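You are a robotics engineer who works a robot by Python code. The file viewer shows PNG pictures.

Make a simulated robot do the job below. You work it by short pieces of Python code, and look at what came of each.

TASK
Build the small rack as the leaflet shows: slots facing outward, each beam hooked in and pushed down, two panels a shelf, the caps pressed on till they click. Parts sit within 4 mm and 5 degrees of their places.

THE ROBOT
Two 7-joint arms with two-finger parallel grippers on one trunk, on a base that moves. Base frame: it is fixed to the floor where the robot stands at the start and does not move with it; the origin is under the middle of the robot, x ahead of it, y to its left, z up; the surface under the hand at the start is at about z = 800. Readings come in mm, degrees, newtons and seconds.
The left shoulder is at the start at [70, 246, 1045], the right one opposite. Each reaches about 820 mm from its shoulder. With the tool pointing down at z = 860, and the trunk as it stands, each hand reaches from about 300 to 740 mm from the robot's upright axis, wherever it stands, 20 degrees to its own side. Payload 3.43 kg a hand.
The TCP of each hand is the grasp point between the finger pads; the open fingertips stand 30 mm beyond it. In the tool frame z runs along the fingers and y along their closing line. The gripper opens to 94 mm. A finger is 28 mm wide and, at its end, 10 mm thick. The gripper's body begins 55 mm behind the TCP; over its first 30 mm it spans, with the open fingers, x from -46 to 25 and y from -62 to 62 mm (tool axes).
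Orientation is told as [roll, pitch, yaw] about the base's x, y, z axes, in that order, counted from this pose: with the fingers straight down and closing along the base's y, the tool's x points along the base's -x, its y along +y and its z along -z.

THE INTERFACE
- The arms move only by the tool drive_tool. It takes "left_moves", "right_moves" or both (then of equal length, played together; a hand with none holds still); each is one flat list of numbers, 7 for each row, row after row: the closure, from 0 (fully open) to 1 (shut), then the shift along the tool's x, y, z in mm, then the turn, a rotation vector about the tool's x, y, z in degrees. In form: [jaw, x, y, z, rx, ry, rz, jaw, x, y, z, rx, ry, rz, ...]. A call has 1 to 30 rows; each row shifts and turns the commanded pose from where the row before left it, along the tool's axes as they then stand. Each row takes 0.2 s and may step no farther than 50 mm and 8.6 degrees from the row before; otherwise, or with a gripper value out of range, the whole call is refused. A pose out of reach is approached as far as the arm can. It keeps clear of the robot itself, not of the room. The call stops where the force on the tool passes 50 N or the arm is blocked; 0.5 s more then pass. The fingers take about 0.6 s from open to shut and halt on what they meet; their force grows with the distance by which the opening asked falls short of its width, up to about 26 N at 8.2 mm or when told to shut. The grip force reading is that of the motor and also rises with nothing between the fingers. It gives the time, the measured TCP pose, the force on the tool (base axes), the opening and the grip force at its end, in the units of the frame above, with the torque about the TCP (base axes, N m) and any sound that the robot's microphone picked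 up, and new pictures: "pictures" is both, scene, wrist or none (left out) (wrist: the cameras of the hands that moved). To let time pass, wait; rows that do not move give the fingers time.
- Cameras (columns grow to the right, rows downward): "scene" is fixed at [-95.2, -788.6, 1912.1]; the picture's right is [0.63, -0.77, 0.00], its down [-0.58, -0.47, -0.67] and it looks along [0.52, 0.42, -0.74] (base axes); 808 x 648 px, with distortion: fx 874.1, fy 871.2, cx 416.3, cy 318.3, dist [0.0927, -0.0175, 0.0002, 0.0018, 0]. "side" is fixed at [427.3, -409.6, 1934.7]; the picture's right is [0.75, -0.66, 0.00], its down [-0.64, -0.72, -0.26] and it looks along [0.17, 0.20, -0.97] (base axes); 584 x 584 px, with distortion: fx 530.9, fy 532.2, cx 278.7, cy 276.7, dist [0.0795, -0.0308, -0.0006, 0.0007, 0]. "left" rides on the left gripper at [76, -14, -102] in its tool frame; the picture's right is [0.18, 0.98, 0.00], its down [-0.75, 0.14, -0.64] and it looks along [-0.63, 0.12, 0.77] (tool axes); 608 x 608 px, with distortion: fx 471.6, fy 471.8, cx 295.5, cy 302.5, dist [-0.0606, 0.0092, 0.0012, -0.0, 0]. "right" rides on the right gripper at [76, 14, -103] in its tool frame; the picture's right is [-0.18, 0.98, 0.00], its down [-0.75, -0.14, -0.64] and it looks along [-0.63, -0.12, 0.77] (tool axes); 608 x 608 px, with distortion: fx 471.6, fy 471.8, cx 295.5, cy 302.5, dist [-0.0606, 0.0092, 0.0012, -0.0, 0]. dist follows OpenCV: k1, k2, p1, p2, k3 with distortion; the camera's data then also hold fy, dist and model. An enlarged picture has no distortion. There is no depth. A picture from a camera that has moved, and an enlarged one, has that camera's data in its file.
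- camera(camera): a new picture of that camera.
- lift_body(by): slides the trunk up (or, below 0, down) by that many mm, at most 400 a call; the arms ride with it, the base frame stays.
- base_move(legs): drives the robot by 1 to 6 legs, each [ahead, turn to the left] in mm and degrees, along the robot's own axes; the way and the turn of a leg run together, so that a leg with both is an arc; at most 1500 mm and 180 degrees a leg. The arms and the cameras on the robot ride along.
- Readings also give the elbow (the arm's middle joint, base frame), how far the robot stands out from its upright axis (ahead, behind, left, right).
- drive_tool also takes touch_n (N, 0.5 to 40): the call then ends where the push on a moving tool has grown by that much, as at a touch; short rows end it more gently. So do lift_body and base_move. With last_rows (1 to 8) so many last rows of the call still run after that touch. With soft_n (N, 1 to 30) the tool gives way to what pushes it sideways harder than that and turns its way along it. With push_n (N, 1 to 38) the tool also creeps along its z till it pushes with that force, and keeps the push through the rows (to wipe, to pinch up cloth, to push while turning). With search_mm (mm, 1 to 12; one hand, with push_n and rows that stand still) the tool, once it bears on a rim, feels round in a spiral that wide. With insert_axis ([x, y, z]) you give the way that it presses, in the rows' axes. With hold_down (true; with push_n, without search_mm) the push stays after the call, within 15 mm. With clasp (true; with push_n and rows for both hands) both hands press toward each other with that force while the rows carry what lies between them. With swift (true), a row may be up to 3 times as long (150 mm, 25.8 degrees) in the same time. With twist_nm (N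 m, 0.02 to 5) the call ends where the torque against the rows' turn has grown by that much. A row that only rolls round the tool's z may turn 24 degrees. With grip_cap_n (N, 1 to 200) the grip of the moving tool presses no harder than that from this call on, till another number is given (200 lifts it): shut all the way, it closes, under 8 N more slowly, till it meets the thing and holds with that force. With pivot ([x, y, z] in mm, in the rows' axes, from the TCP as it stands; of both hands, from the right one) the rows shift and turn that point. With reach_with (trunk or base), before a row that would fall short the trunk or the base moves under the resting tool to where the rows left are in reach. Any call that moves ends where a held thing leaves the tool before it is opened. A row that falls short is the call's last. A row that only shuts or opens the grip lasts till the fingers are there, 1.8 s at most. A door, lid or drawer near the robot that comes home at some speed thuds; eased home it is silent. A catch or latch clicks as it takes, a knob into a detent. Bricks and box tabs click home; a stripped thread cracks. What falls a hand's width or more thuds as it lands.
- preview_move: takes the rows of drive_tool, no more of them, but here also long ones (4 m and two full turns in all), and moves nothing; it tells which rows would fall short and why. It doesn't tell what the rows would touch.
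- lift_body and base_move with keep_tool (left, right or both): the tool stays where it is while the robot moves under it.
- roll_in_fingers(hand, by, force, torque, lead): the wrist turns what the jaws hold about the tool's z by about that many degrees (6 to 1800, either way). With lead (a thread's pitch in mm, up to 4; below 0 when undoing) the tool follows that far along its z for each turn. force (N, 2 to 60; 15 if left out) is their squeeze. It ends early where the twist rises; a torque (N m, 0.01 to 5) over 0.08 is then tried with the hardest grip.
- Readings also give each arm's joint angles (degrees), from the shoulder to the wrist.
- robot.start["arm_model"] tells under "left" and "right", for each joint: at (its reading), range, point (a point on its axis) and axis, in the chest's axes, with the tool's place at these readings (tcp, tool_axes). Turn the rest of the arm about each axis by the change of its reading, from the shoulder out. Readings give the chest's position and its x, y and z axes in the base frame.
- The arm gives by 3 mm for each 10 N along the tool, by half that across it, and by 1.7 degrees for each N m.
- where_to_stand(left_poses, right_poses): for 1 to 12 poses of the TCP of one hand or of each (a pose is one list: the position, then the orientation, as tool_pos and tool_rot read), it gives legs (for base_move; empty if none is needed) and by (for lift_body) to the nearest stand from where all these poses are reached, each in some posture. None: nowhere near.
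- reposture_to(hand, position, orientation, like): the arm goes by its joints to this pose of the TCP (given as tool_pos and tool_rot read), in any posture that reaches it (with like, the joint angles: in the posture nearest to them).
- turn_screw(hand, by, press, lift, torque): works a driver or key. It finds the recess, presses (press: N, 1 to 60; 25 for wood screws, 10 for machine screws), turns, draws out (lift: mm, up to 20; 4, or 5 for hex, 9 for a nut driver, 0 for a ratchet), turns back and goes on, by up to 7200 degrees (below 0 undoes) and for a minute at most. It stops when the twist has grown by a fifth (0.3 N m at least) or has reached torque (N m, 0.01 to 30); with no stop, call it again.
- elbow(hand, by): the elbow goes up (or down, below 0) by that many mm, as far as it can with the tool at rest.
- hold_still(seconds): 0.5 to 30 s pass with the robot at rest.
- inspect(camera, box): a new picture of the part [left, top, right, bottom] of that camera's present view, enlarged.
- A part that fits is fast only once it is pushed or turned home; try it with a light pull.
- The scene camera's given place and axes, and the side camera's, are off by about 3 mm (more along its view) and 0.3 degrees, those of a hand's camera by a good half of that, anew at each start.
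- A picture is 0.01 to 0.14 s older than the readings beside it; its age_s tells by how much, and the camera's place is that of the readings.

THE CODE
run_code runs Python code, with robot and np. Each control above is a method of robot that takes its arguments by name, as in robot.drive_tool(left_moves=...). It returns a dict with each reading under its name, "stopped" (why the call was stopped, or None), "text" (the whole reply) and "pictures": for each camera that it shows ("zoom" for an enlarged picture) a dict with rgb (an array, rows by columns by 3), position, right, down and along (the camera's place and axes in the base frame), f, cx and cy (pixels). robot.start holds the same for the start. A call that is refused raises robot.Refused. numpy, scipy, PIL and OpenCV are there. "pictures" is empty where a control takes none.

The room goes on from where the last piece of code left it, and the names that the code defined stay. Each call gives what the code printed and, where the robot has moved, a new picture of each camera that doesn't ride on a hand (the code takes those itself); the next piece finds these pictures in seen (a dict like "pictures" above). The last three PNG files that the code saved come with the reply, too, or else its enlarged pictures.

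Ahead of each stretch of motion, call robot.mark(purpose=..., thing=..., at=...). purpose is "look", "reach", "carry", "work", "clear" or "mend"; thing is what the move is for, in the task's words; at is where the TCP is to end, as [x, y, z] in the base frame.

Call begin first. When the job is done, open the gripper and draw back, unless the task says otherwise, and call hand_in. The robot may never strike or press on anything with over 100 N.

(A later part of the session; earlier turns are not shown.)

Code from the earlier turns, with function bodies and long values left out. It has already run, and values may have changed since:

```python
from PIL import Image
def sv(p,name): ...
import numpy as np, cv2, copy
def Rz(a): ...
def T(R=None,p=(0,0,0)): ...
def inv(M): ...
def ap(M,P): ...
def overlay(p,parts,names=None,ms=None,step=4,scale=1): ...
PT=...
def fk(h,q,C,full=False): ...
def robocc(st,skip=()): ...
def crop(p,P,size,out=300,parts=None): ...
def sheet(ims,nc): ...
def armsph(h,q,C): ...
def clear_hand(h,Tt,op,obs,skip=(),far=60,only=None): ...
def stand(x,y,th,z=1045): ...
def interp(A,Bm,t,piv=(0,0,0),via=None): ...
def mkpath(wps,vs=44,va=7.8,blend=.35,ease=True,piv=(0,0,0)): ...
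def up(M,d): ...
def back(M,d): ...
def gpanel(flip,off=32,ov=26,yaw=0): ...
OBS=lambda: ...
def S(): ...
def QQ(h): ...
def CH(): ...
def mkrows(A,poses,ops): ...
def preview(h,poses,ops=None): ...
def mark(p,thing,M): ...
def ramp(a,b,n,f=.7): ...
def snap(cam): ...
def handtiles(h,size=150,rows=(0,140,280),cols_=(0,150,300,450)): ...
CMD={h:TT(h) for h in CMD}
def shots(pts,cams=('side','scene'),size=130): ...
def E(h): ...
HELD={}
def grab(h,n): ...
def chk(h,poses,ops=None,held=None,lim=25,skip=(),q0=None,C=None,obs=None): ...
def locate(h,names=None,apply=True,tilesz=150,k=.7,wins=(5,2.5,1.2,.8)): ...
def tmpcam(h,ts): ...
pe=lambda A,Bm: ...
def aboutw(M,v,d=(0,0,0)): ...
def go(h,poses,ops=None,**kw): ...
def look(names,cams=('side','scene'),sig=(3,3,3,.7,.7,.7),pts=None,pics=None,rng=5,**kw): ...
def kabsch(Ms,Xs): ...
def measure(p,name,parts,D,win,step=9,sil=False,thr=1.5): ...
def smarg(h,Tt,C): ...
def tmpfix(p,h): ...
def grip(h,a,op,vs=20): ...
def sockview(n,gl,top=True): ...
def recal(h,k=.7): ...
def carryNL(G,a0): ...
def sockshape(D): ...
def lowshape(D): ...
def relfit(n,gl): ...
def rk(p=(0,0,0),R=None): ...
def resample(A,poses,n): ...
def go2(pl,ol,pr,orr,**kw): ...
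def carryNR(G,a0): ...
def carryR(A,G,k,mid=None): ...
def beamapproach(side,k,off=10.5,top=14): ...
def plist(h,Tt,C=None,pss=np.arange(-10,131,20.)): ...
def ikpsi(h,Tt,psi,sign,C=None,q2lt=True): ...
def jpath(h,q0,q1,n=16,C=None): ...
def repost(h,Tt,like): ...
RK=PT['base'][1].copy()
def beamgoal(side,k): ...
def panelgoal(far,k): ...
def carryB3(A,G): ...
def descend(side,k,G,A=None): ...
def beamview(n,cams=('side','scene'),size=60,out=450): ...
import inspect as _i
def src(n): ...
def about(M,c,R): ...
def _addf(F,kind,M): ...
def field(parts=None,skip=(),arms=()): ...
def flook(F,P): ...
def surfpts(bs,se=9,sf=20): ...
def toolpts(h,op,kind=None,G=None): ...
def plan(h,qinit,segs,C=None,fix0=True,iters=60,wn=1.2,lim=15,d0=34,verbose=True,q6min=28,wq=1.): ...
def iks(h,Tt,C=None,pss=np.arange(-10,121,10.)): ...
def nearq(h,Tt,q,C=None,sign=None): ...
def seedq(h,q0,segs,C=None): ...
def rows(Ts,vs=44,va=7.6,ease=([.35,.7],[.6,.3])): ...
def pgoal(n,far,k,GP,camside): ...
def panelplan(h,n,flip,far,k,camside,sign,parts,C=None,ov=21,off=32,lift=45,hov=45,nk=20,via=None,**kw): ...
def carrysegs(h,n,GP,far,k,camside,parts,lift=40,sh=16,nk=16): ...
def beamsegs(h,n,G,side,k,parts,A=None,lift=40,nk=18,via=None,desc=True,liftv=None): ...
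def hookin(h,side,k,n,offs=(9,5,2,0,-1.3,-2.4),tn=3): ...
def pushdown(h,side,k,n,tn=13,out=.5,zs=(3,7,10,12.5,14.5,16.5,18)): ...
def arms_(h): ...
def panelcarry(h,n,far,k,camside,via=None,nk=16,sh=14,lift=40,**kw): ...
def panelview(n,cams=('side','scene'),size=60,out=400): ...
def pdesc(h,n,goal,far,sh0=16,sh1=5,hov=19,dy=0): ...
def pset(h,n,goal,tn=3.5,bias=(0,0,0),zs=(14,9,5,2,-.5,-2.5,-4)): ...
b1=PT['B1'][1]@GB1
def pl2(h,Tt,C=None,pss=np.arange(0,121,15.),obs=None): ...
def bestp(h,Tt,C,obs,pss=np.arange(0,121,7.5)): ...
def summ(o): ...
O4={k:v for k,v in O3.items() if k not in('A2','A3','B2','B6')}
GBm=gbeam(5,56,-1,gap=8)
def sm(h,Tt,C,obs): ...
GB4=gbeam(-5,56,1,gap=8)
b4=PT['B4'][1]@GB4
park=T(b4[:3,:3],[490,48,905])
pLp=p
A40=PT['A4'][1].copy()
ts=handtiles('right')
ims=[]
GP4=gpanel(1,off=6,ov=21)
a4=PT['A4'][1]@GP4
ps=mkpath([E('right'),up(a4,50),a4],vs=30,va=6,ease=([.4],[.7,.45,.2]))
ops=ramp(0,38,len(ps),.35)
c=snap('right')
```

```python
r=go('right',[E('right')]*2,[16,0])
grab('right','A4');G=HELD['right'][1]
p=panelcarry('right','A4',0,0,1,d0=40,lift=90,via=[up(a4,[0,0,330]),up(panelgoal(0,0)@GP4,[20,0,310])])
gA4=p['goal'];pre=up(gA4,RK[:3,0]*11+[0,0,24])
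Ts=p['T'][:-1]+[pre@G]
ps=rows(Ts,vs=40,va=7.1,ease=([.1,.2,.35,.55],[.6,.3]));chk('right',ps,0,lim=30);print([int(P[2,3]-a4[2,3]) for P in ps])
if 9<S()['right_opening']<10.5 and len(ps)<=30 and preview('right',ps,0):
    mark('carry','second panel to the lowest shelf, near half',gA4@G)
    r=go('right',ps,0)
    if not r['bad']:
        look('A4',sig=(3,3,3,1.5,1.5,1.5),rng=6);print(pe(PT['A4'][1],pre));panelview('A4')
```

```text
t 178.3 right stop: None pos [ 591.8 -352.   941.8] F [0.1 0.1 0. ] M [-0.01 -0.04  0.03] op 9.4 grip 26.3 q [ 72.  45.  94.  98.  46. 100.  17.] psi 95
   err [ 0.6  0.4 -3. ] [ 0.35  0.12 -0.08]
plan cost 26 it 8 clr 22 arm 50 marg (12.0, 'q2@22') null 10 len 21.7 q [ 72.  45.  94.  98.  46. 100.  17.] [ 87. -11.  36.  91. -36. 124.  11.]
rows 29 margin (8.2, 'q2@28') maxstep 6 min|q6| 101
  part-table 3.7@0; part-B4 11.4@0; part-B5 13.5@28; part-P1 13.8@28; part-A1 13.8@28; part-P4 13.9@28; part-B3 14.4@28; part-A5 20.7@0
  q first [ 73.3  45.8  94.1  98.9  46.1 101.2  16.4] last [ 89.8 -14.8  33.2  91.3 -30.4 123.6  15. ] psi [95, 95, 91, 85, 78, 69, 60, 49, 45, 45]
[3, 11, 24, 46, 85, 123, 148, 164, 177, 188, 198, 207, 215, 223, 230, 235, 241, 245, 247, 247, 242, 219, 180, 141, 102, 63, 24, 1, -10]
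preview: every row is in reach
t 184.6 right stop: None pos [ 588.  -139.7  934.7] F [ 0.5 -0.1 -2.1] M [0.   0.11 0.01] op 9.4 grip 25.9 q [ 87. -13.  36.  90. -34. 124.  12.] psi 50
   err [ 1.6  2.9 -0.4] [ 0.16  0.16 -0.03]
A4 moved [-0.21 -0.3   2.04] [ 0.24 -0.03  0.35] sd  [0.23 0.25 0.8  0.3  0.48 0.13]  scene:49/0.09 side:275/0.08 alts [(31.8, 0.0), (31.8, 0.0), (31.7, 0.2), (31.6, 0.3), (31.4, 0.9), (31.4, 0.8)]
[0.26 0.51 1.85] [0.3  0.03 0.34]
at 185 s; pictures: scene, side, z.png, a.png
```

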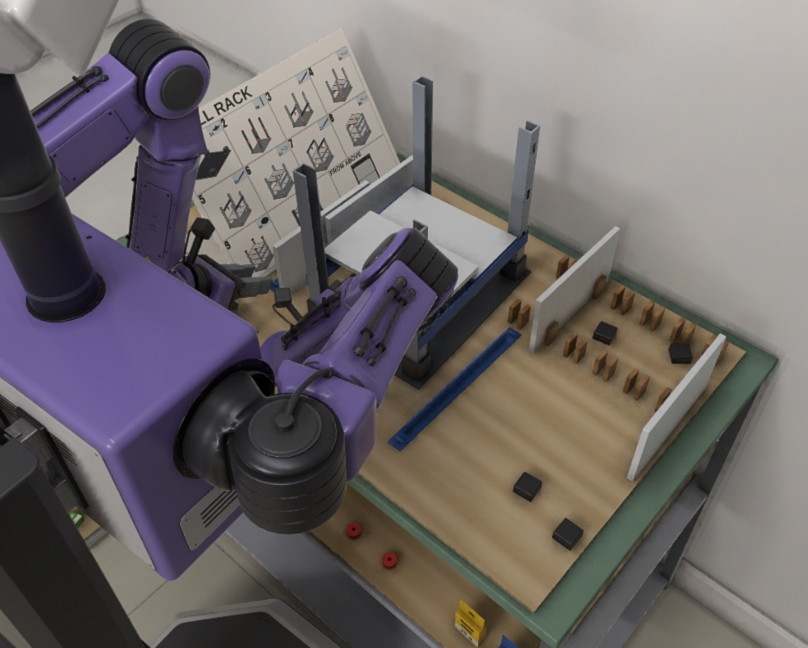

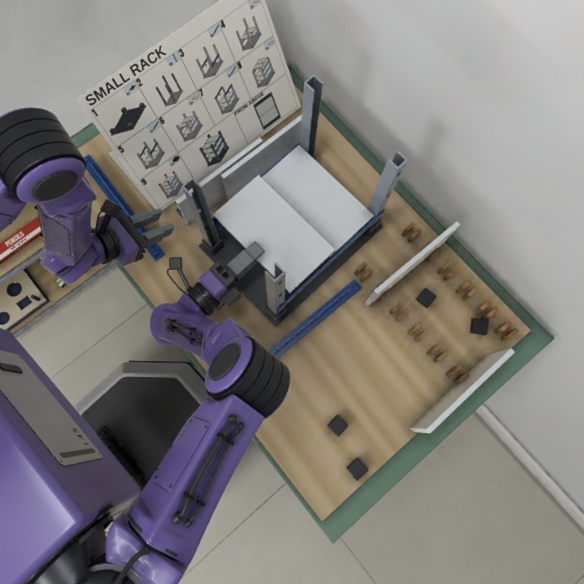

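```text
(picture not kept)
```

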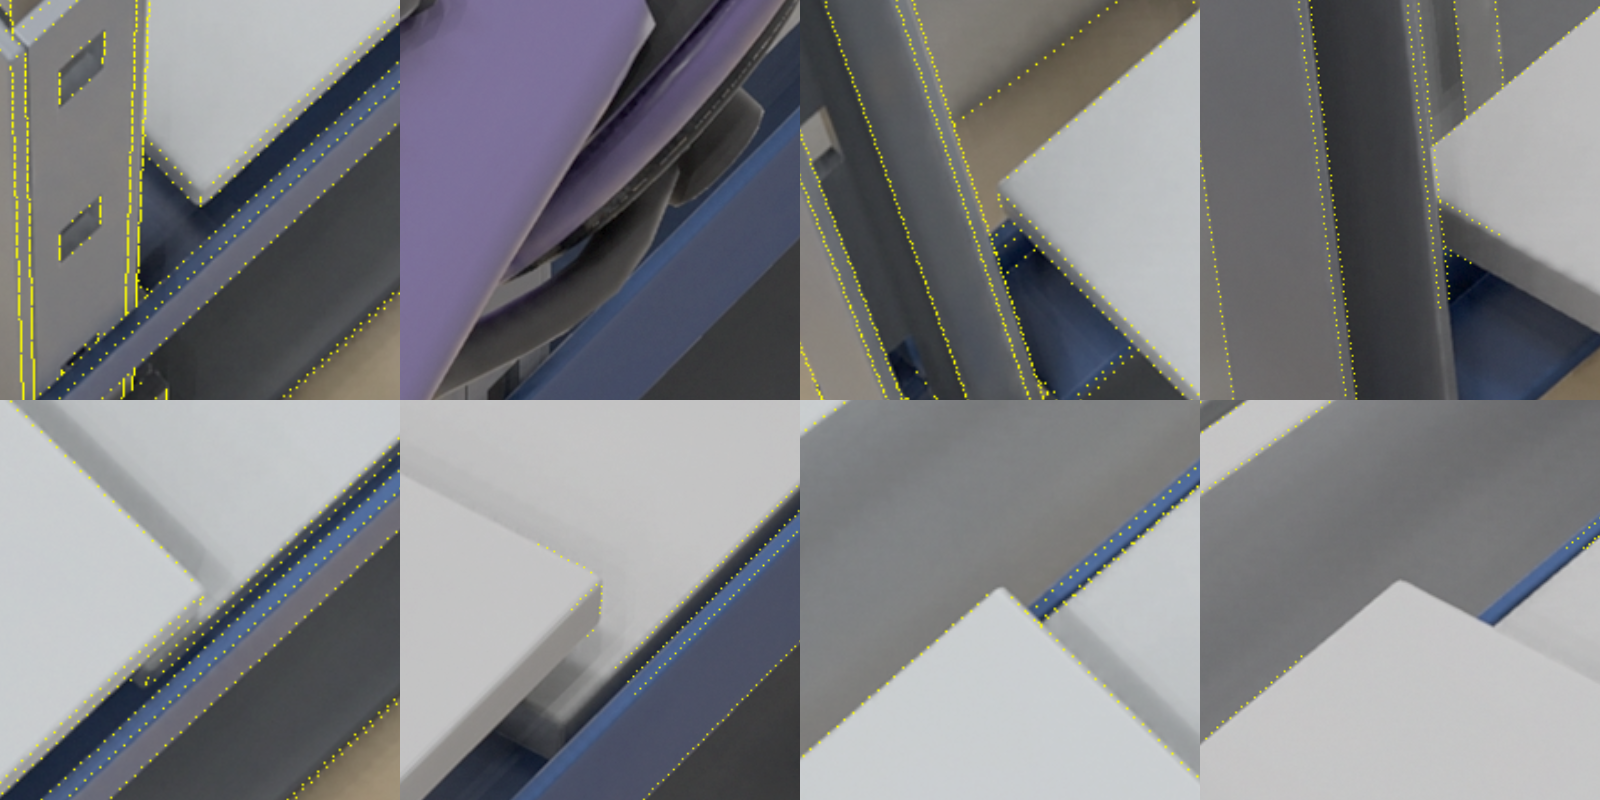

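```python
def pset(h,n,goal,tn=3.5,bias=(0,0,0),zs=(14,9,5,2,-.5,-2.5,-4)):
    G=HELD[h][1];z0=PT[n][1][2,3]-goal[2,3];g=up(goal,np.array(bias,float));d=np.linalg.norm((PT[n][1][:3,3]-g[:3,3])[:2])
    W=[interp(PT[n][1],up(g,max(z0-7,17)),t) for t in ([.5,1] if d>6 else [1])]+[up(g,z) for z in zs if z<max(z0-7,17)-2]
    r=go(h,[w@G for w in W],0,touch_n=tn)
    look(n,sig=(3,3,2,1,1,1),rng=4);print('vs goal',pe(PT[n][1],goal),np.round(ap(inv(RK),PT[n][1][:3,3]),2));panelview(n);return r
r=pset('right','A4',gA4,bias=(0,0,0))
```

```text
t 187.0 right stop: stopped in row 9 (right hand): the force on the tool changed by as much as was asked; the commanded pose now lies on the row's line, as far along as the tool got pos [ 575.6 -141.1  907.4] F [ 1.  -0.4 -0.1] M [-0.02 -0.07  0.  ] op 9.4 grip 25.3 q [ 82. -13.  34.  87. -38. 126.  11.] psi 53
   >> stopped in row 9 (right hand): the force on the tool changed by as much as was asked; the commanded pose now lies on the row's line, as far along as the tool got
   err [0.1 1.2 2.2] [ 0.22 -0.28  0.22]
A4 moved [-0.39 -1.59  1.33] [0.18 0.15 0.02] sd  [0.27 0.35 1.06 0.39 0.52 0.19]  scene:49/0.09 side:211/0.09 alts [(24.9, 0.0), (24.2, 0.7), (24.0, 0.7), (23.5, 0.7), (23.5, 0.9), (22.1, 3.9)]
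vs goal [-0.38 -0.17 -0.06] [ 0.4  -0.13  0.24] [-63.4  -0.2  99.4]
at 187 s; pictures: scene, side, z.png, a.png
```

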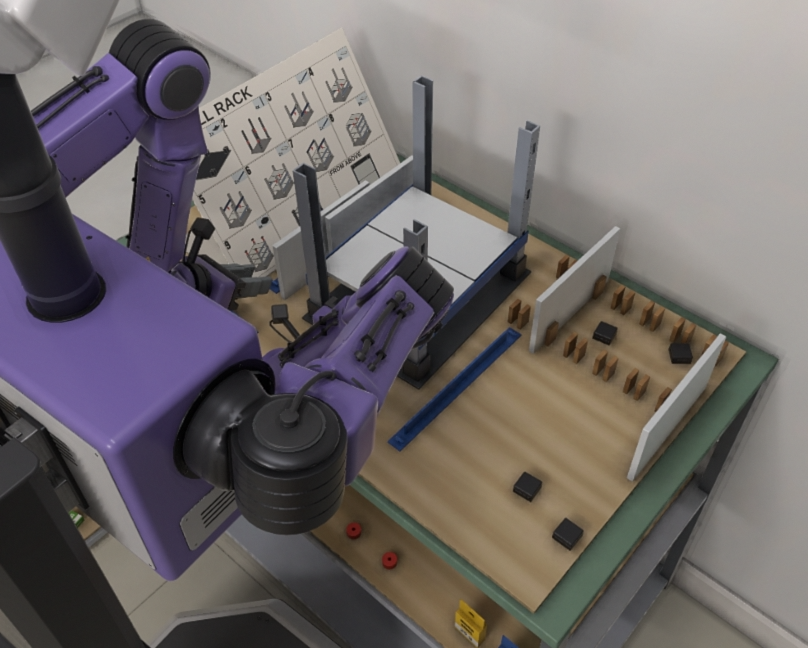

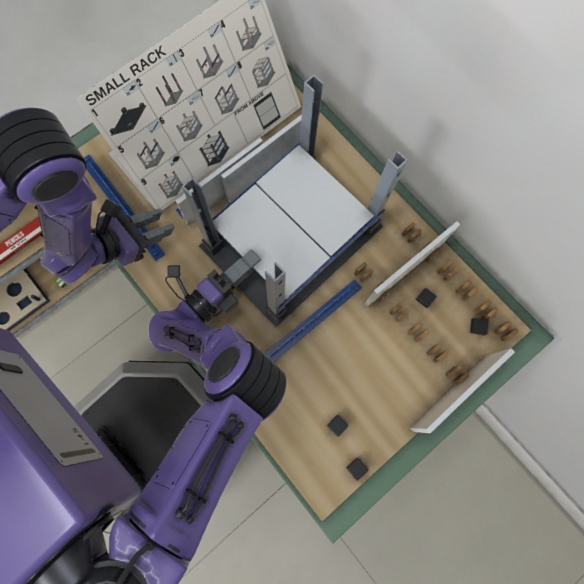

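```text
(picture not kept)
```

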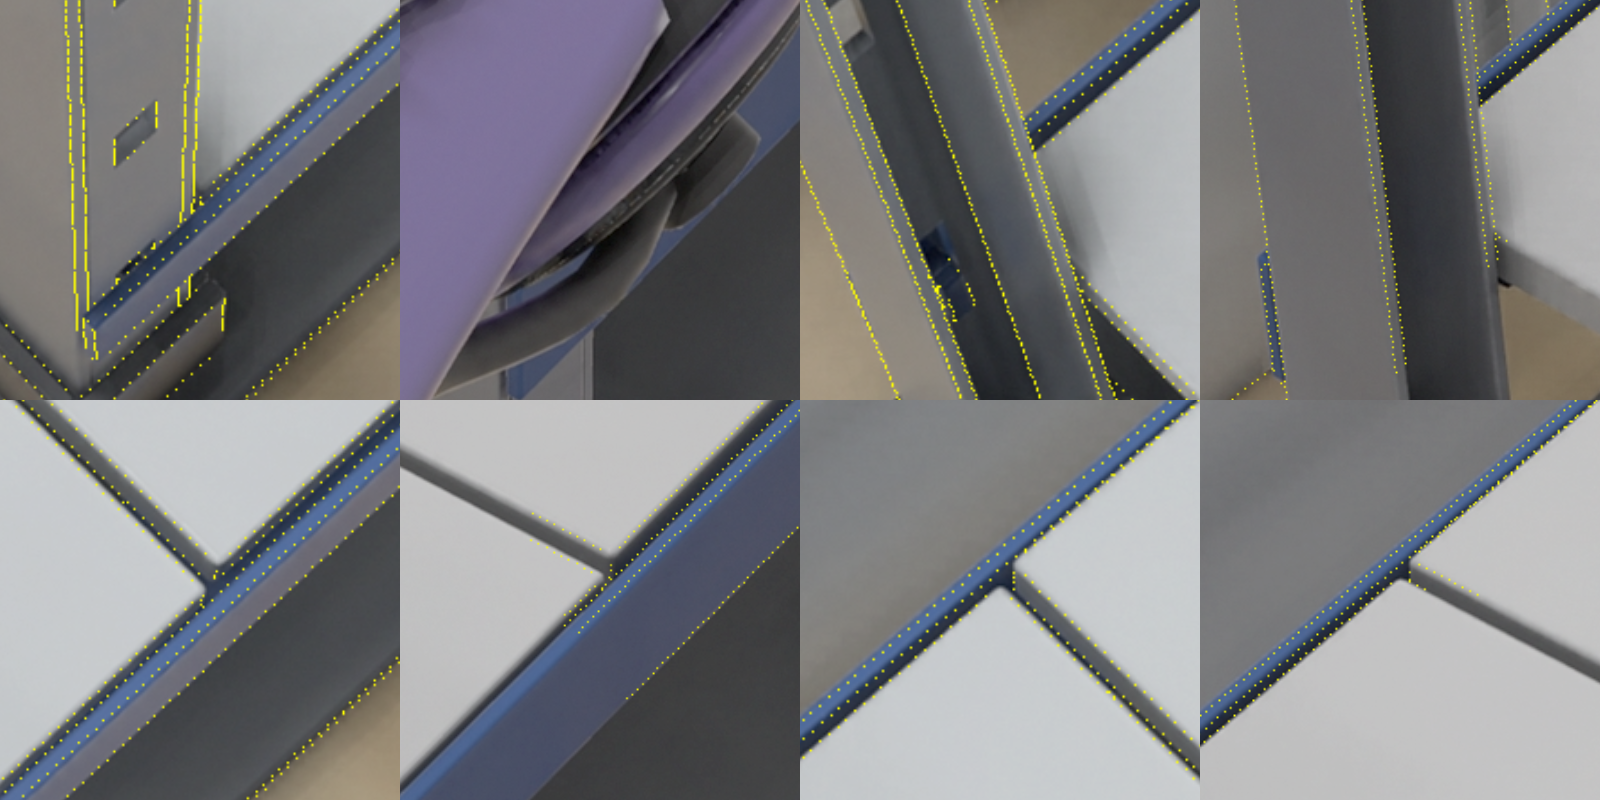

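```python
CL=stand(77,-45,2,1200)
print('R@B1');pl2('right',b1,CL,obs=O4,pss=np.arange(20,121,20.));print('R@R1');pl2('right',beamgoal('R',1)@GBm,CL,obs=O4,pss=np.arange(20,121,20.))
for q in([85,40,50,115,-25,85,50],[80,45,55,118,-25,80,55],[80,35,50,118,-25,90,50]):
    M=fk('right',q,CH());print(q,np.round(M[:3,3]),np.round(M[:3,2],2),np.round(M[:3,0],2),clear_hand('right',M,32,OBS())[:2],np.round(ap(M,[0,0,-190])))
def mutual(ql,qr,C=None,opl=32,opr=32,extra=None):
    C=CH() if C is None else C
    def sph(h,q):
        M=fk(h,q,C);return np.vstack([armsph(h,q,C),[[*ap(M,c),r] for c,r in(([0,0,10],30),([0,0,-35],38),([-10,25,-85],42),([-10,-25,-85],42),([0,0,-125],45),([85,14 if h=='right' else -14,-115],26))]])
    a=sph('left',ql);b=sph('right',qr);return float((np.linalg.norm(a[:,None,:3]-b[None,:,:3],axis=2)-a[:,None,3]-b[None,:,3]).min())
for q in([85,40,50,115,-25,85,50],[80,45,55,118,-25,80,55]):print([round(mutual(ql,q)) for ql in pLp['Q'][14::3]])
print(round(mutual(QQ('left'),QQ('right'))))
```

```text
R@B1
   40 [[100, -11, 36, 91, -70, 24, 167], [100, -11, 36, 91, 122, -24, -1]] [ 433. -206. 1226.] (45.5, 'P4')
   60 [[90, 0, 48, 91, -57, 11, 144], [90, 0, 48, 91, 129, -11, -30]] [ 444. -257. 1180.] (38.7, 'P1')
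   80 [[77, 9, 62, 91, 39, 8, 35], [77, 9, 62, 91, -137, -8, -141]] [ 436. -297. 1123.] (45.3, 'P1')
   100 [[63, 14, 78, 91, 59, 21, -7]] [ 410. -321. 1063.] (45.5, 'P4')
   120 [[47, 15, 95, 91, 54, 35, -26]] [ 370. -326. 1007.] (45.5, 'P4')
R@R1
   20 [[113, -6, 22, 96, 10, 110, 29], [113, -6, 22, 96, -99, -110, -80]] [ 428. -237. 1288.] (13.6, 'P4')
   40 [[106, 8, 35, 96, -13, 123, 11], [106, 8, 35, 96, -107, -123, -84]] [ 441. -301. 1255.] (13.5, 'P4')
   60 [[95, 20, 49, 96, -35, 131, -7], [95, 20, 49, 96, -119, -131, -91]] [ 439. -354. 1205.] (13.5, 'P4')
   80 [[80, 28, 68, 96, -54, 133, -23], [80, 28, 68, 96, -136, -133, -105]] [ 422. -390. 1144.] (13.5, 'P4')
   100 [[63, 31, 89, 96, -68, 127, -33], [63, 31, 89, 96, -158, -127, -122]] [ 393. -404. 1078.] (13.5, 'P4')
   120 [[45, 28, 110, 96, -78, 116, -38]] [ 354. -395. 1016.] (13.5, 'P4')
[85, 40, 50, 115, -25, 85, 50] [ 603. -337.  899.] [ 0.9 -0.  -0.5] [0.4 0.7 0.6] [(9.8, 'P1'), (32.7, 'B4')] [ 440. -332.  997.]
[80, 45, 55, 118, -25, 80, 55] [ 583. -331.  892.] [ 0.8  0.  -0.6] [0.4 0.6 0.7] [(20.5, 'B4'), (25.7, 'P1')] [ 427. -338.  999.]
[80, 35, 50, 118, -25, 90, 50] [ 544. -299.  867.] [ 0.8  0.  -0.6] [0.4 0.7 0.6] [(3.3, 'B4'), (14.0, 'table')] [ 392. -302.  981.]
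[270, 167, 65, -37, -73, -62, -55, 16, 89, 118, 128, 128, 81]
[273, 166, 62, -35, -64, -73, -49, 14, 105, 116, 134, 131, 88]
31
at 187 s; pictures: none, as the robot has not moved
```

```python
for q in([90,65,60,112,-25,80,55],[85,70,60,112,-25,90,45],[80,68,60,108,-30,95,40],[85,62,55,100,-30,100,35]):
    M=fk('right',q,CH());print(q,np.round(M[:3,3]),np.round(M[:3,2],2),np.round(M[:3,0],2),clear_hand('right',M,32,OBS())[:2],np.round(ap(M,[0,0,-190])),min(round(mutual(ql,q)) for ql in pLp['Q'][14:]))
```

```text
[90, 65, 60, 112, -25, 80, 55] [ 685. -531. 1008.] [ 0.9 -0.3 -0.3] [0.5 0.4 0.8] [(60.0, 'A5'), (60.0, 'A6')] [ 518. -464. 1069.] 41
[85, 70, 60, 112, -25, 90, 45] [ 637. -602.  966.] [ 0.7 -0.6 -0.4] [0.7 0.4 0.6] [(-4.6, 'A6'), (60.0, 'hold')] [ 497. -496. 1039.] 73
[80, 68, 60, 108, -30, 95, 40] [ 626. -622.  940.] [ 0.7 -0.6 -0.3] [0.7 0.5 0.5] [(-7.3, 'A6'), (60.0, 'C1')] [ 493. -503. 1005.] 83
[85, 62, 55, 100, -30, 100, 35] [ 655. -644.  958.] [ 0.7 -0.7 -0.2] [0.7 0.5 0.5] [(-1.0, 'A6'), (60.0, 'C1')] [ 529. -509. 1003.] 93
at 187 s; pictures: none, as the robot has not moved
```

```python
A=E('right');F=field(PT,arms=arms_('left'));gh=toolpts('right',32)
parkR=T(Rz(-8)@b4[:3,:3]@Rz(-35),[560,-530,985]);print(np.round(parkR[:3,:3],2))
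segs=[dict(n=1,goal=back(A,40),F=F,g=gh,free=False),dict(n=12,goal=parkR,F=F,g=gh,via=[up(back(A,85),[0,-20,10]),T(interp(A,parkR,.5)[:3,:3],[490,-330,950])])]
p=plan('right',seedc('right',QQ('right'),segs),segs);pr=[A,A]+rows([A]+p['T'][1:]);qr=chk('right',pr,32,held=False,lim=30)
look('B4',sig=(1,1,0,0,0,.5),rng=3);b4=PT['B4'][1]@GB4
F=field(PT,arms=[('right',qr[-1],CH(),32)]);gh=toolpts('left',34)
segs2=[dict(n=12,goal=up(b4,45),F=F,g=gh,via=[up(park,[-10,-120,0]),up(b4,[-80,0,70])]),dict(n=2,goal=b4,F=F,g=gh,free=False,stop=True)]
cs=beamsegs('left','B4',GB4,'L',1,PT,via=[up(PT['B4'][1],[0,0,330]),up(beamapproach('L',1)[0],[0,0,90])])
p=plan('left',seedc('left',QQ('left'),segs2+cs),segs2+cs,iters=80);pLp=p
pl=rows([E('left')]+p['T'][1:15],vs=42,ease=([.35,.7],[.6,.4,.2]));ql=chk('left',pl,34,held=False,lim=30);preview('left',pl,34)
pshow(p,3)
for dly in(5,7,9):
    n=max(len(pr),len(pl)+dly);print(dly,n,min(round(mutual(p['Q'][0] if i<dly else ql[min(i-dly,len(ql)-1)],qr[min(i,len(qr)-1)])) for i in range(n)))
```

```text
[[ 0.6  0.2  0.8]
 [ 0.5 -0.9 -0.1]
 [ 0.7  0.5 -0.6]]
plan cost 31 it 7 clr 20 arm 50 marg (5.8, 'q2@1') null 6 len 10.6 q [ 82. -13.  34.  87. -38. 126.  11.] [108.  92.  40. 135. -14.  63.  41.]
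rows 15 margin (6.7, 'q2@3') maxstep 13 min|q6| 63
  hand-A4 7.1@0; hand-P1 19.6@6; hand-B5 22.0@6
  q first [ 81.5 -13.3  34.3  86.5 -38.4 126.4  10.4] last [112.   91.9  36.1 134.8 -14.   62.8  41. ] psi [53, 53, 52, 52, 56, 59, 62, 64, 64, 65, 66, 68, 73, 79, 82]
B4 moved [-0.13 -0.13  0.  ] [0.   0.   0.07] sd  [0.1  0.07 0.04]  scene:1070/0.09 side:764/0.27 alts [(65.0, 0.0), (65.0, 0.0)]
plan cost 62 it 12 clr 16 arm 11 marg (9.1, 'q2@14') null 40 len 29.2 q [ 114.  -10.    0.  134. -151.  -89.   32.] [  95.    0.   41.   84. -106. -128.  -85.]
rows 15 margin (1.4, 'q2@14') maxstep 14 min|q6| 81
  hand-B4 8.6@14; hand-table 10.1@14; hand-base 15.8@13; hand-B5 17.0@11; hand-P1 19.2@12; hand-A4 24.3@11
  q first [ 112.1   -9.6    1.8  132.7 -149.4  -93.1   32.6] last [  82.4  -21.6   43.1   73.9 -123.9  -81.1  -27.1] psi [-3, 4, 15, 29, 43, 54, 61, 63, 62, 61, 60, 58, 58, 58, 58]
preview: left hand would fall short: row 5, 6, 7, 8, 9, 10, 11, 12 (row 5: the arm would meet the other arm; short by 39.0 mm and 3.0 degrees; the last pose is in reach with the trunk moved by -400.0 mm; with reach_with the robot looks for a place from which the rows are in reach)
[483.   8. 883.] [ 0.9 -0.1 -0.5] [0.5 0.  0.9] [ 106.   -7.    6.  130. -147. -100.   32.] [32. 50.]
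[ 447. -118.  864.] [ 0.9 -0.1 -0.4] [0.4 0.1 0.9] [  86.   -4.   26.  118. -132. -127.   28.] [23. 50.]
[ 443. -218.  894.] [ 0.9 -0.  -0.4] [0.4 0.1 0.9] [  77.   -7.   46.  109. -120. -134.   15.] [50. 50.]
[ 510. -288.  921.] [ 0.9 -0.  -0.5] [0.5 0.1 0.9] [  82.  -10.   57.   97. -123. -109.  -16.] [21. 50.]
[ 573. -303.  873.] [ 0.8 -0.  -0.6] [ 0.6 -0.   0.8] [  77.  -13.   56.   78. -131.  -89.  -34.] [99. 50.]
[ 573. -303.  891.] [ 0.8 -0.  -0.6] [ 0.6 -0.   0.8] [  78.  -11.   58.   81. -130.  -91.  -35.] [99. 50.]
[ 569. -306.  998.] [ 0.8  0.  -0.5] [ 0.5 -0.2  0.8] [  90.   -8.   67.   92. -116. -102.  -45.] [23. 50.]
[ 584. -313. 1111.] [ 0.9  0.1 -0.5] [ 0.5 -0.4  0.8] [ 101.   -8.   76.   92. -102. -109.  -62.] [29. 50.]
[ 608. -283. 1188.] [ 0.9  0.2 -0.4] [ 0.4 -0.6  0.7] [ 110.   -7.   78.   90.  -93. -118.  -76.] [25. 50.]
[ 642. -203. 1196.] [ 0.9  0.4 -0.3] [ 0.5 -0.8  0.4] [ 113.   -1.   71.   93.  -92. -124.  -85.] [30. 50.]
[ 668. -112. 1188.] [ 0.8  0.5 -0.1] [ 0.5 -0.8  0.2] [ 115.    6.   60.   97.  -94. -129.  -92.] [35. 50.]
[ 683.  -44. 1173.] [0.8 0.6 0. ] [ 0.6 -0.8 -0. ] [ 116.   11.   51.   99. -100. -130.  -98.] [32. 50.]
[ 684.  -46. 1058.] [0.8 0.6 0. ] [ 0.6 -0.8  0. ] [ 102.    4.   44.   90. -103. -130.  -87.] [99. 13.]
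5 20 25
7 22 25
9 24 25
at 187 s; pictures: scene, side, z.png
```

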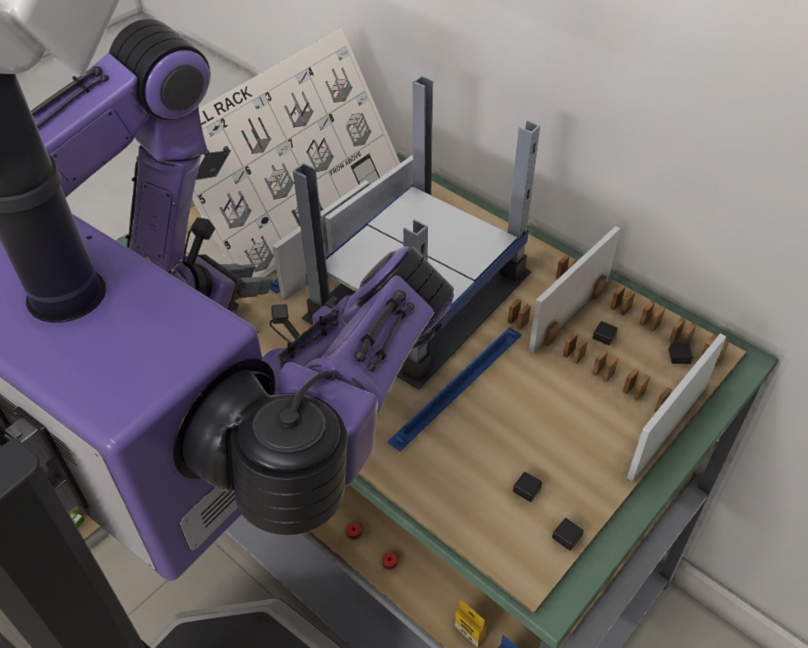

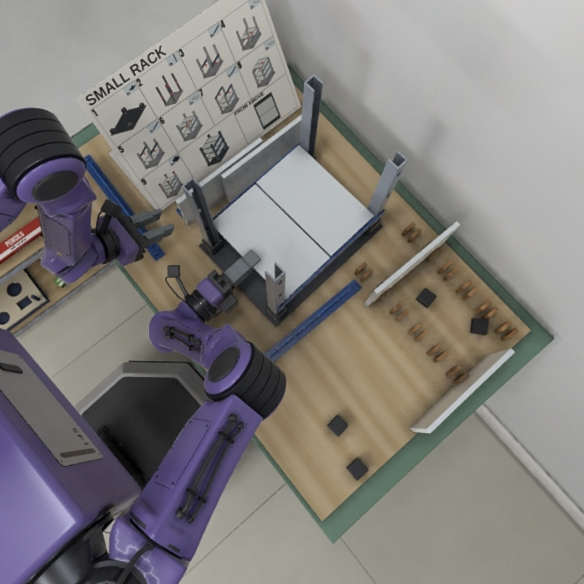

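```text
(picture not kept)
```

```python
parkR=T(parkR[:3,:3],[605,-515,1000]);F=field(PT,arms=arms_('left'));gh=toolpts('right',32)
segs=[dict(n=1,goal=back(A,40),F=F,g=gh,free=False),dict(n=12,goal=parkR,F=F,g=gh,via=[up(back(A,85),[0,-20,10]),T(interp(A,parkR,.5)[:3,:3],[490,-330,950])])]
p=plan('right',seedc('right',QQ('right'),segs),segs);pr=[A,A]+rows([A]+p['T'][1:]);qr=chk('right',pr,32,held=False,lim=30)
print(min(round(mutual(q,qr[-1])) for q in pLp['Q']))
def prev2(pl,ol,pr,orr):
    pl=list(pl);pr=list(pr);n=max(len(pl),len(pr));f=lambda o,p:(list(o) if np.ndim(o) else [o]*len(p))
    ol=f(ol,pl);orr=f(orr,pr);pl+=[pl[-1]]*(n-len(pl));pr+=[pr[-1]]*(n-len(pr));ol+=[ol[-1]]*(n-len(ol));orr+=[orr[-1]]*(n-len(orr))
    t=robot.preview_move(left_moves=mkrows(CMD['left'],pl,ol),right_moves=mkrows(CMD['right'],pr,orr))['text'];print('preview:',t);return t.startswith('every')
pl7=[E('left')]*8+pl
prev2(pl7,34,pr,32)
```

```text
plan cost 28 it 7 clr 21 arm 50 marg (5.7, 'q2@1') null 3 len 10.4 q [ 82. -13.  34.  87. -38. 126.  11.] [107.  81.  45. 129.  -7.  64.  43.]
rows 15 margin (6.6, 'q2@3') maxstep 12 min|q6| 64
  hand-A4 7.1@0; hand-P1 20.3@6; hand-B5 25.6@6
  q first [ 81.5 -13.3  34.3  86.5 -38.4 126.4  10.4] last [108.8  80.6  43.7 128.7  -6.9  64.   43.7] psi [53, 53, 52, 52, 55, 59, 62, 64, 65, 67, 68, 70, 74, 76, 77]
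68
preview: every row is in reach
at 187 s; pictures: scene, side
```

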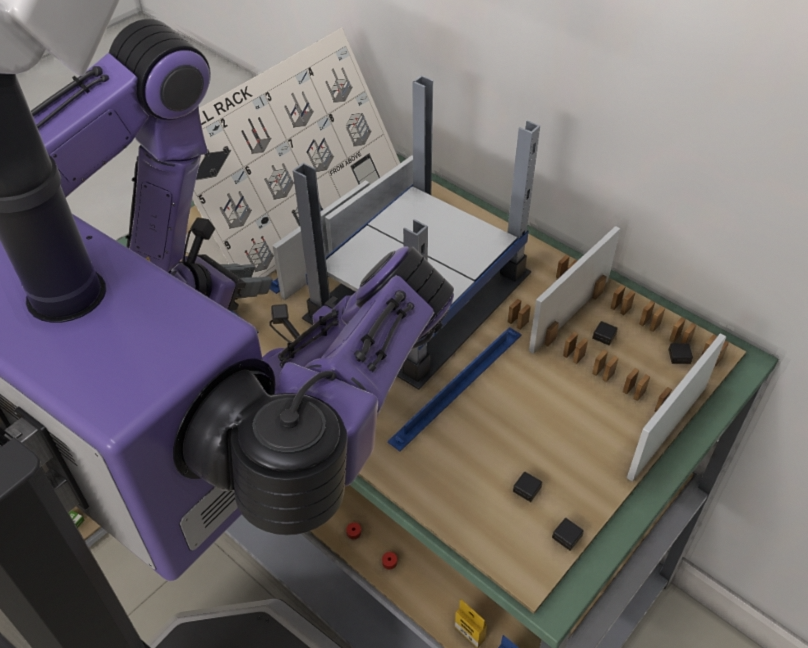

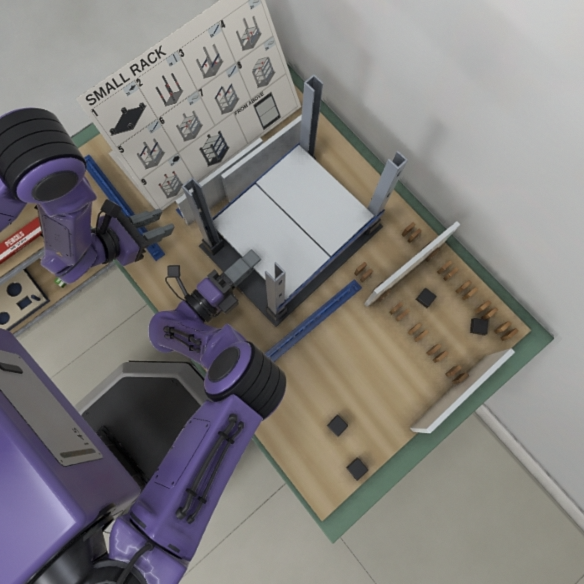

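```python
pl=rows([E('left')]+pLp['T'][1:13]+[up(b4,24)],vs=42,ease=([.35,.7],[.6,.3]));pl7=[E('left')]*8+pl
HELD.pop('right',None)
mark('reach','third beam (right hand clears the second panel)',b4)
r=go2(pl7,[32]*8+ramp(32,36,len(pl)),pr,32)
look('A4',sig=(2,2,1,.5,.5,1),rng=3);print(np.round(ap(inv(RK),PT['A4'][1][:3,3]),2))
locate('left',apply=True,k=.9)
c=snap('left');Image.fromarray(c['rgb']).save('a.png')
```

```text
t 192.2 left stop: None pos [ 573.6 -302.7  875. ] F [-0.3  0.1  0.6] M [ 0.02  0.   -0.02] op 35.8 grip 0.0 q [  80.  -15.   52.   77. -128.  -87.  -32.] psi 69
   err [0.9 0.6 0.2] [ 0.22 -0.01 -0.14]
t 192.2 right stop: None pos [ 604.7 -515.5  998.5] F [ 0.  -0.4  0. ] M [-0.02 -0.03 -0.01] op 31.5 grip 0.1 q [105.  81.  47. 128.  -7.  64.  43.] psi 78
   err [-0.3 -0.5 -1.5] [-0.34  0.47 -0.18]
A4 moved [-0.05  0.03 -0.2 ] [ 0.01 -0.12  0.1 ] sd  [0.21 0.23 0.42 0.17 0.27 0.15]  scene:214/0.13 side:249/0.11 alts [(31.8, 0.0), (31.4, 0.6), (31.1, 0.9), (31.0, 0.5), (31.0, 0.5), (30.8, 1.1)]
[-63.4  -0.1  99.2]
base:451/0.18 P1:415/0.20 B4:1026/0.10 B5:254/0.14 A4:34/0.11 A5:70/0.06
seen-tracked [ 2.84 -1.9   0.44] [ 0.3   0.09 -0.07] seen-read [ 2.34 -2.27  0.33] [0.15 0.09 0.03]
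at 192 s; pictures: scene, side, z.png, a.png
```

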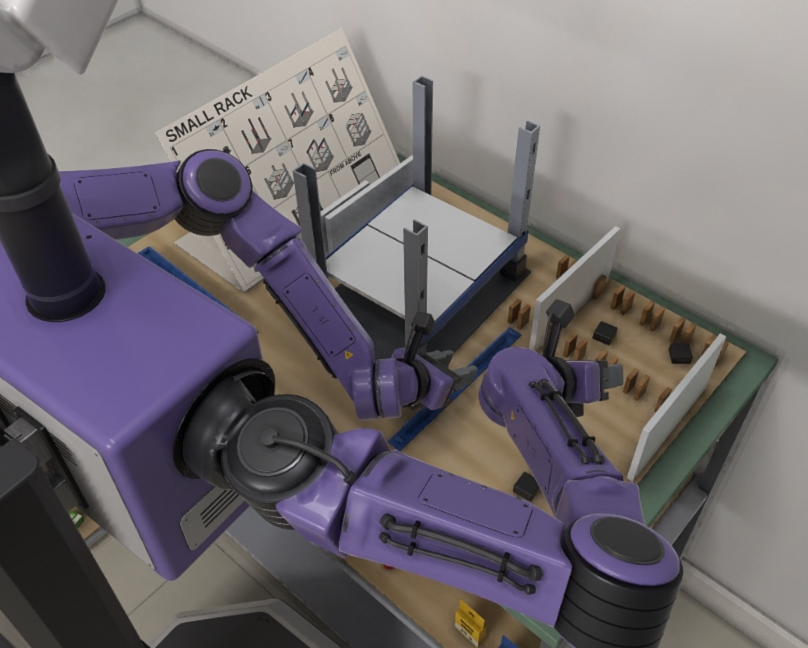

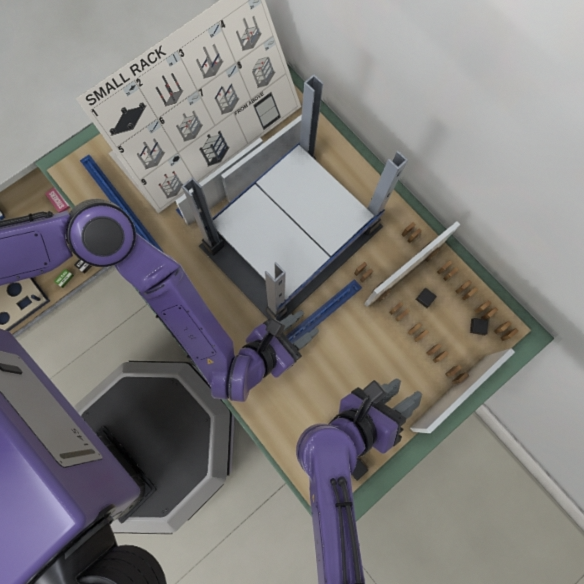

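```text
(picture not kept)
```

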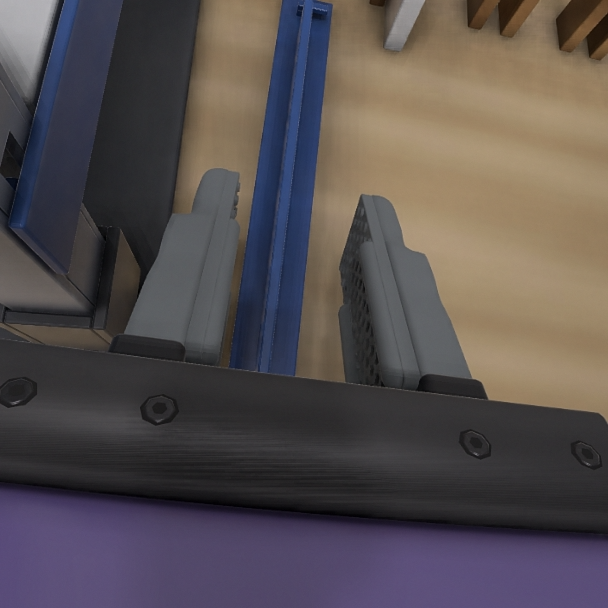

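```python
a=up(b4,.4)
r=go('left',[interp(E('left'),a,t) for t in(.35,.75,.95,1)]+[a],[36,34,28,20,0])
grab('left','B4');G=HELD['left'][1]
def beamcarry(h,n,side,k,via,lift=50,nk=18,**kw):
    G=HELD[h][1];segs=beamsegs(h,n,G,side,k,PT,via=via,lift=lift,nk=nk);o='right' if h=='left' else 'left';F=field(PT,skip=[n],arms=arms_(o))
    for s in segs:s['F']=F
    p=plan(h,seedc(h,QQ(h),segs),segs,**kw);p['T'][0]=E(h);p['nhi']=nk+3;return p
p=beamcarry('left','B4','L',1,[up(PT['B4'][1],[0,0,330]),up(beamapproach('L',1)[0],[0,0,90])],d0=38)
ps=rows(p['T'][:p['nhi']+1],vs=38,va=7,ease=([.15,.35,.7],[.6,.3]));chk('left',ps,0,lim=30);preview('left',ps,0)
```

```text
t 193.5 left stop: None pos [ 569.4 -301.5  849.8] F [ 1.  -0.2 -0.5] M [ 0.01 -0.2   0.03] op 3.5 grip 25.7 q [  78.  -16.   50.   75. -130.  -85.  -31.] psi 69
   err [-3.3  1.8 -1.4] [-0.45 -0.09 -0.14]
plan cost 28 it 8 clr 22 arm 13 marg (6.9, 'q2@0') null 5 len 18.6 q [  78.  -16.   50.   75. -130.  -85.  -31.] [  97.   -1.   39.   84. -104. -127.  -85.]
rows 21 margin (7.1, 'q2@0') maxstep 6 min|q6| 86
  part-hold 5.4@0; part-table 5.4@0; hand-table 16.1@0; hand-P4 16.2@20; hand-P1 19.2@0; hand-B5 20.1@0; part-P4 24.0@20; part-P3 24.2@20; part-P1 25.1@9; part-A5 27.0@4; part-base 27.7@0
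  q first [  78.5  -15.9   50.9   75.9 -128.7  -85.8  -31.6] last [ 116.6    8.9   48.7   99.   -99.  -127.7  -96.5] psi [69, 69, 68, 67, 65, 61, 58, 55, 51, 48, 47]
preview: every row is in reach
at 194 s; pictures: scene, side
```

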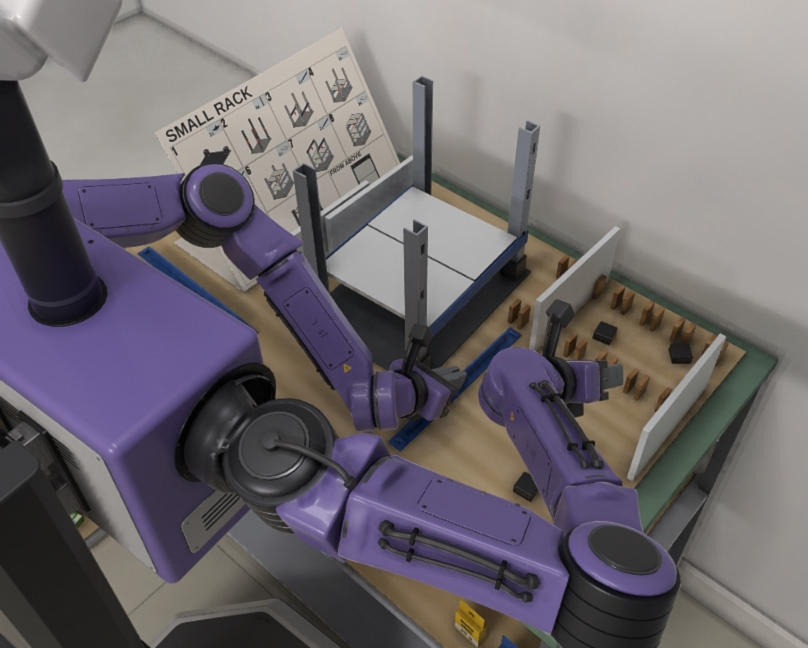

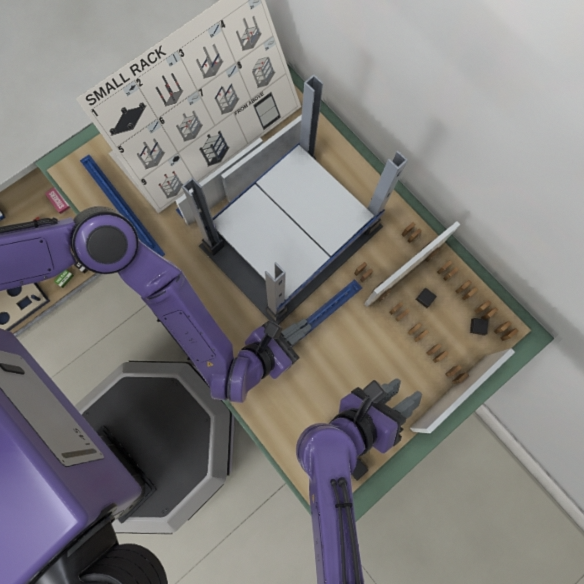

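```python
mark('carry','third beam to the middle left slots',beamgoal('L',1)@G)
r=go('left',ps,0)
hi,md,pre=beamapproach('L',1)
if not r['bad']:
    look('B4',sig=(3,3,3,2,1.5,1.5),rng=6);print(pe(PT['B4'][1],hi));print(np.round(HELD['left'][1][:3,3],1),np.round(GB4[:3,3],1));beamview('B4')
```

```text
t 198.3 left stop: None pos [ 680.   -39.2 1159.5] F [-0.9 -0.2 -1.2] M [-0.03  0.03 -0.02] op 3.4 grip 26.0 q [ 117.   10.   49.  100.  -99. -128.  -96.] psi 47
   err [-3.5  4.7 -1.5] [-0.26  0.18  0.14]
B4 moved [0.07 2.06 1.3 ] [-1.74  0.04  0.57] sd  [0.18 0.25 0.33 0.57 0.13 0.09]  scene:796/0.14 side:781/0.15 alts [(64.5, 0.0), (64.5, 0.1), (64.4, 0.1), (64.4, 0.2), (64.2, 0.3), (44.8, 2.0)]
[-1.2   3.76  0.68] [-1.84  0.11  0.62]
[-22.6 -38.6  -1.5] [-22.  -36.4   1. ]
at 198 s; pictures: scene, side, z.png, a.png
```

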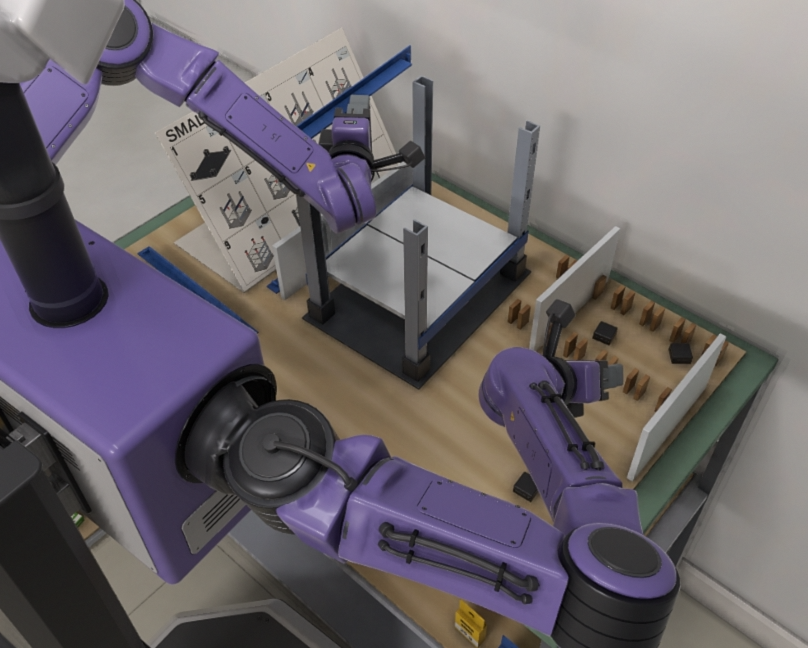

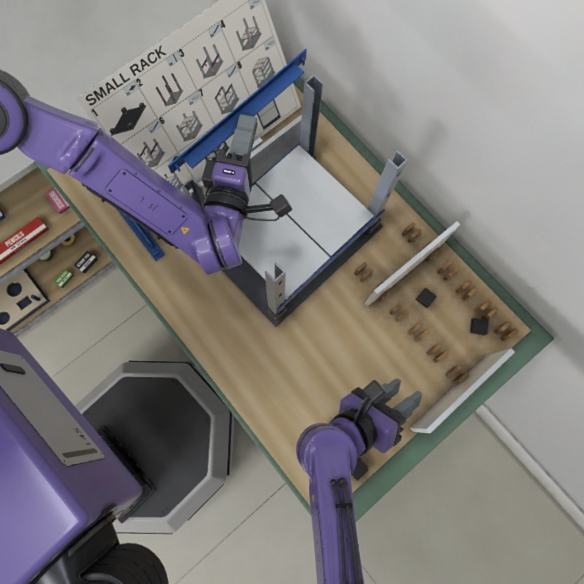

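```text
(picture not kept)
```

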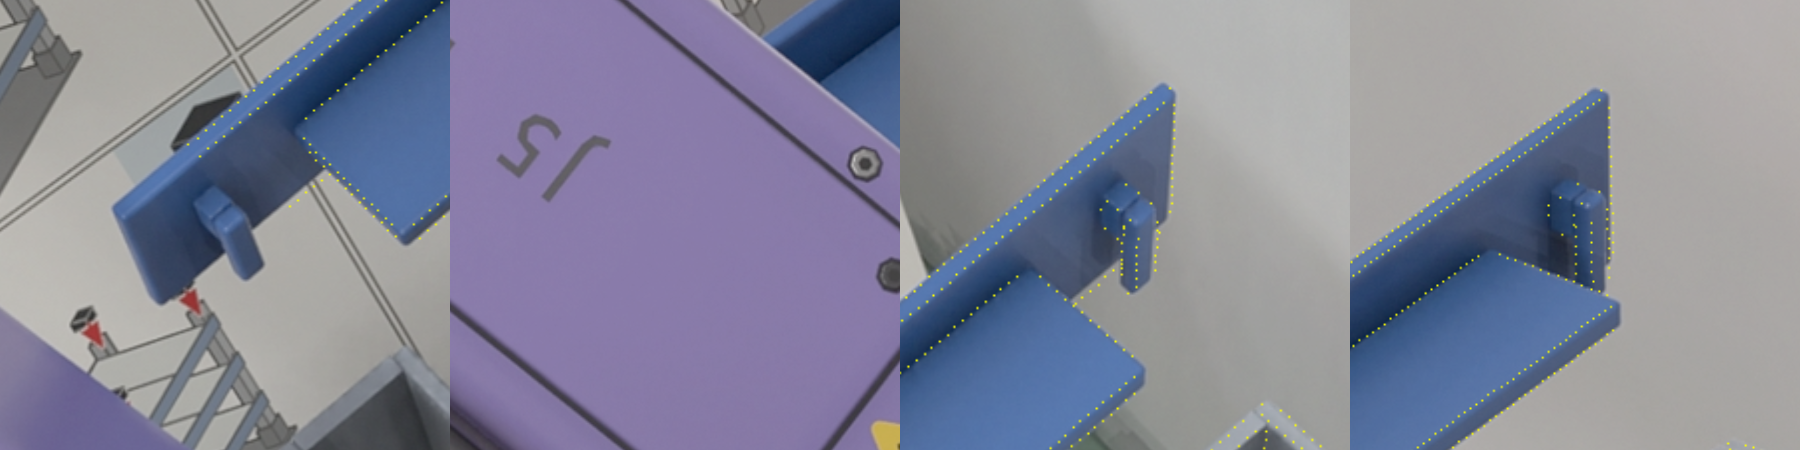

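```python
PT['B4']=('beam',aboutw(PT['B4'][1],[.9,0,0]));print(pe(PT['B4'][1],hi));grab('left','B4');G=HELD['left'][1]
ps=descend('L',1,G,A=PT['B4'][1]);qs=chk('left',ps,0)
if preview('left',ps,0):
    r=go('left',ps,0)
    look('B4',sig=(2,2,3,.5,.7,.7),rng=4);print(pe(PT['B4'][1],pre));beamview('B4')
```

```text
[-1.2   0.78  0.75] [-0.94  0.11  0.62]
rows 8 margin (22.6, 'q2@7') maxstep 4 min|q6| 127
  part-P3 3.3@4; part-P4 3.4@2; hand-P4 9.4@1; arm-P4 12.7@6
  q first [ 115.5    8.7   48.4   98.7  -99.5 -128.1  -96. ] last [  96.1   -0.4   39.8   83.8 -105.6 -127.2  -85.7] psi [47, 47, 46, 46, 46, 46, 46, 46]
preview: every row is in reach
t 200.4 left stop: None pos [ 681.7  -47.4 1002.6] F [ 0.4  0.2 -1.3] M [-0.03  0.02 -0.01] op 3.4 grip 26.2 q [  97.   -0.   40.   85. -105. -128.  -85.] psi 46
   err [-1.5 -1.1 -1.5] [-0.48  0.05  0.21]
B4 moved [-0.15  1.93  0.38] [-0.46 -0.17 -0.21] sd  [0.3  0.24 0.39 0.42 0.22 0.13]  scene:755/0.14 side:709/0.13 alts [(49.0, 0.0), (48.9, 0.1), (48.6, 0.2), (48.6, 0.1), (48.5, 0.1), (34.1, 2.3)]
[-0.6   1.65 -0.14] [-0.59 -0.15 -0.15]
at 200 s; pictures: scene, side, z.png, a.png
```

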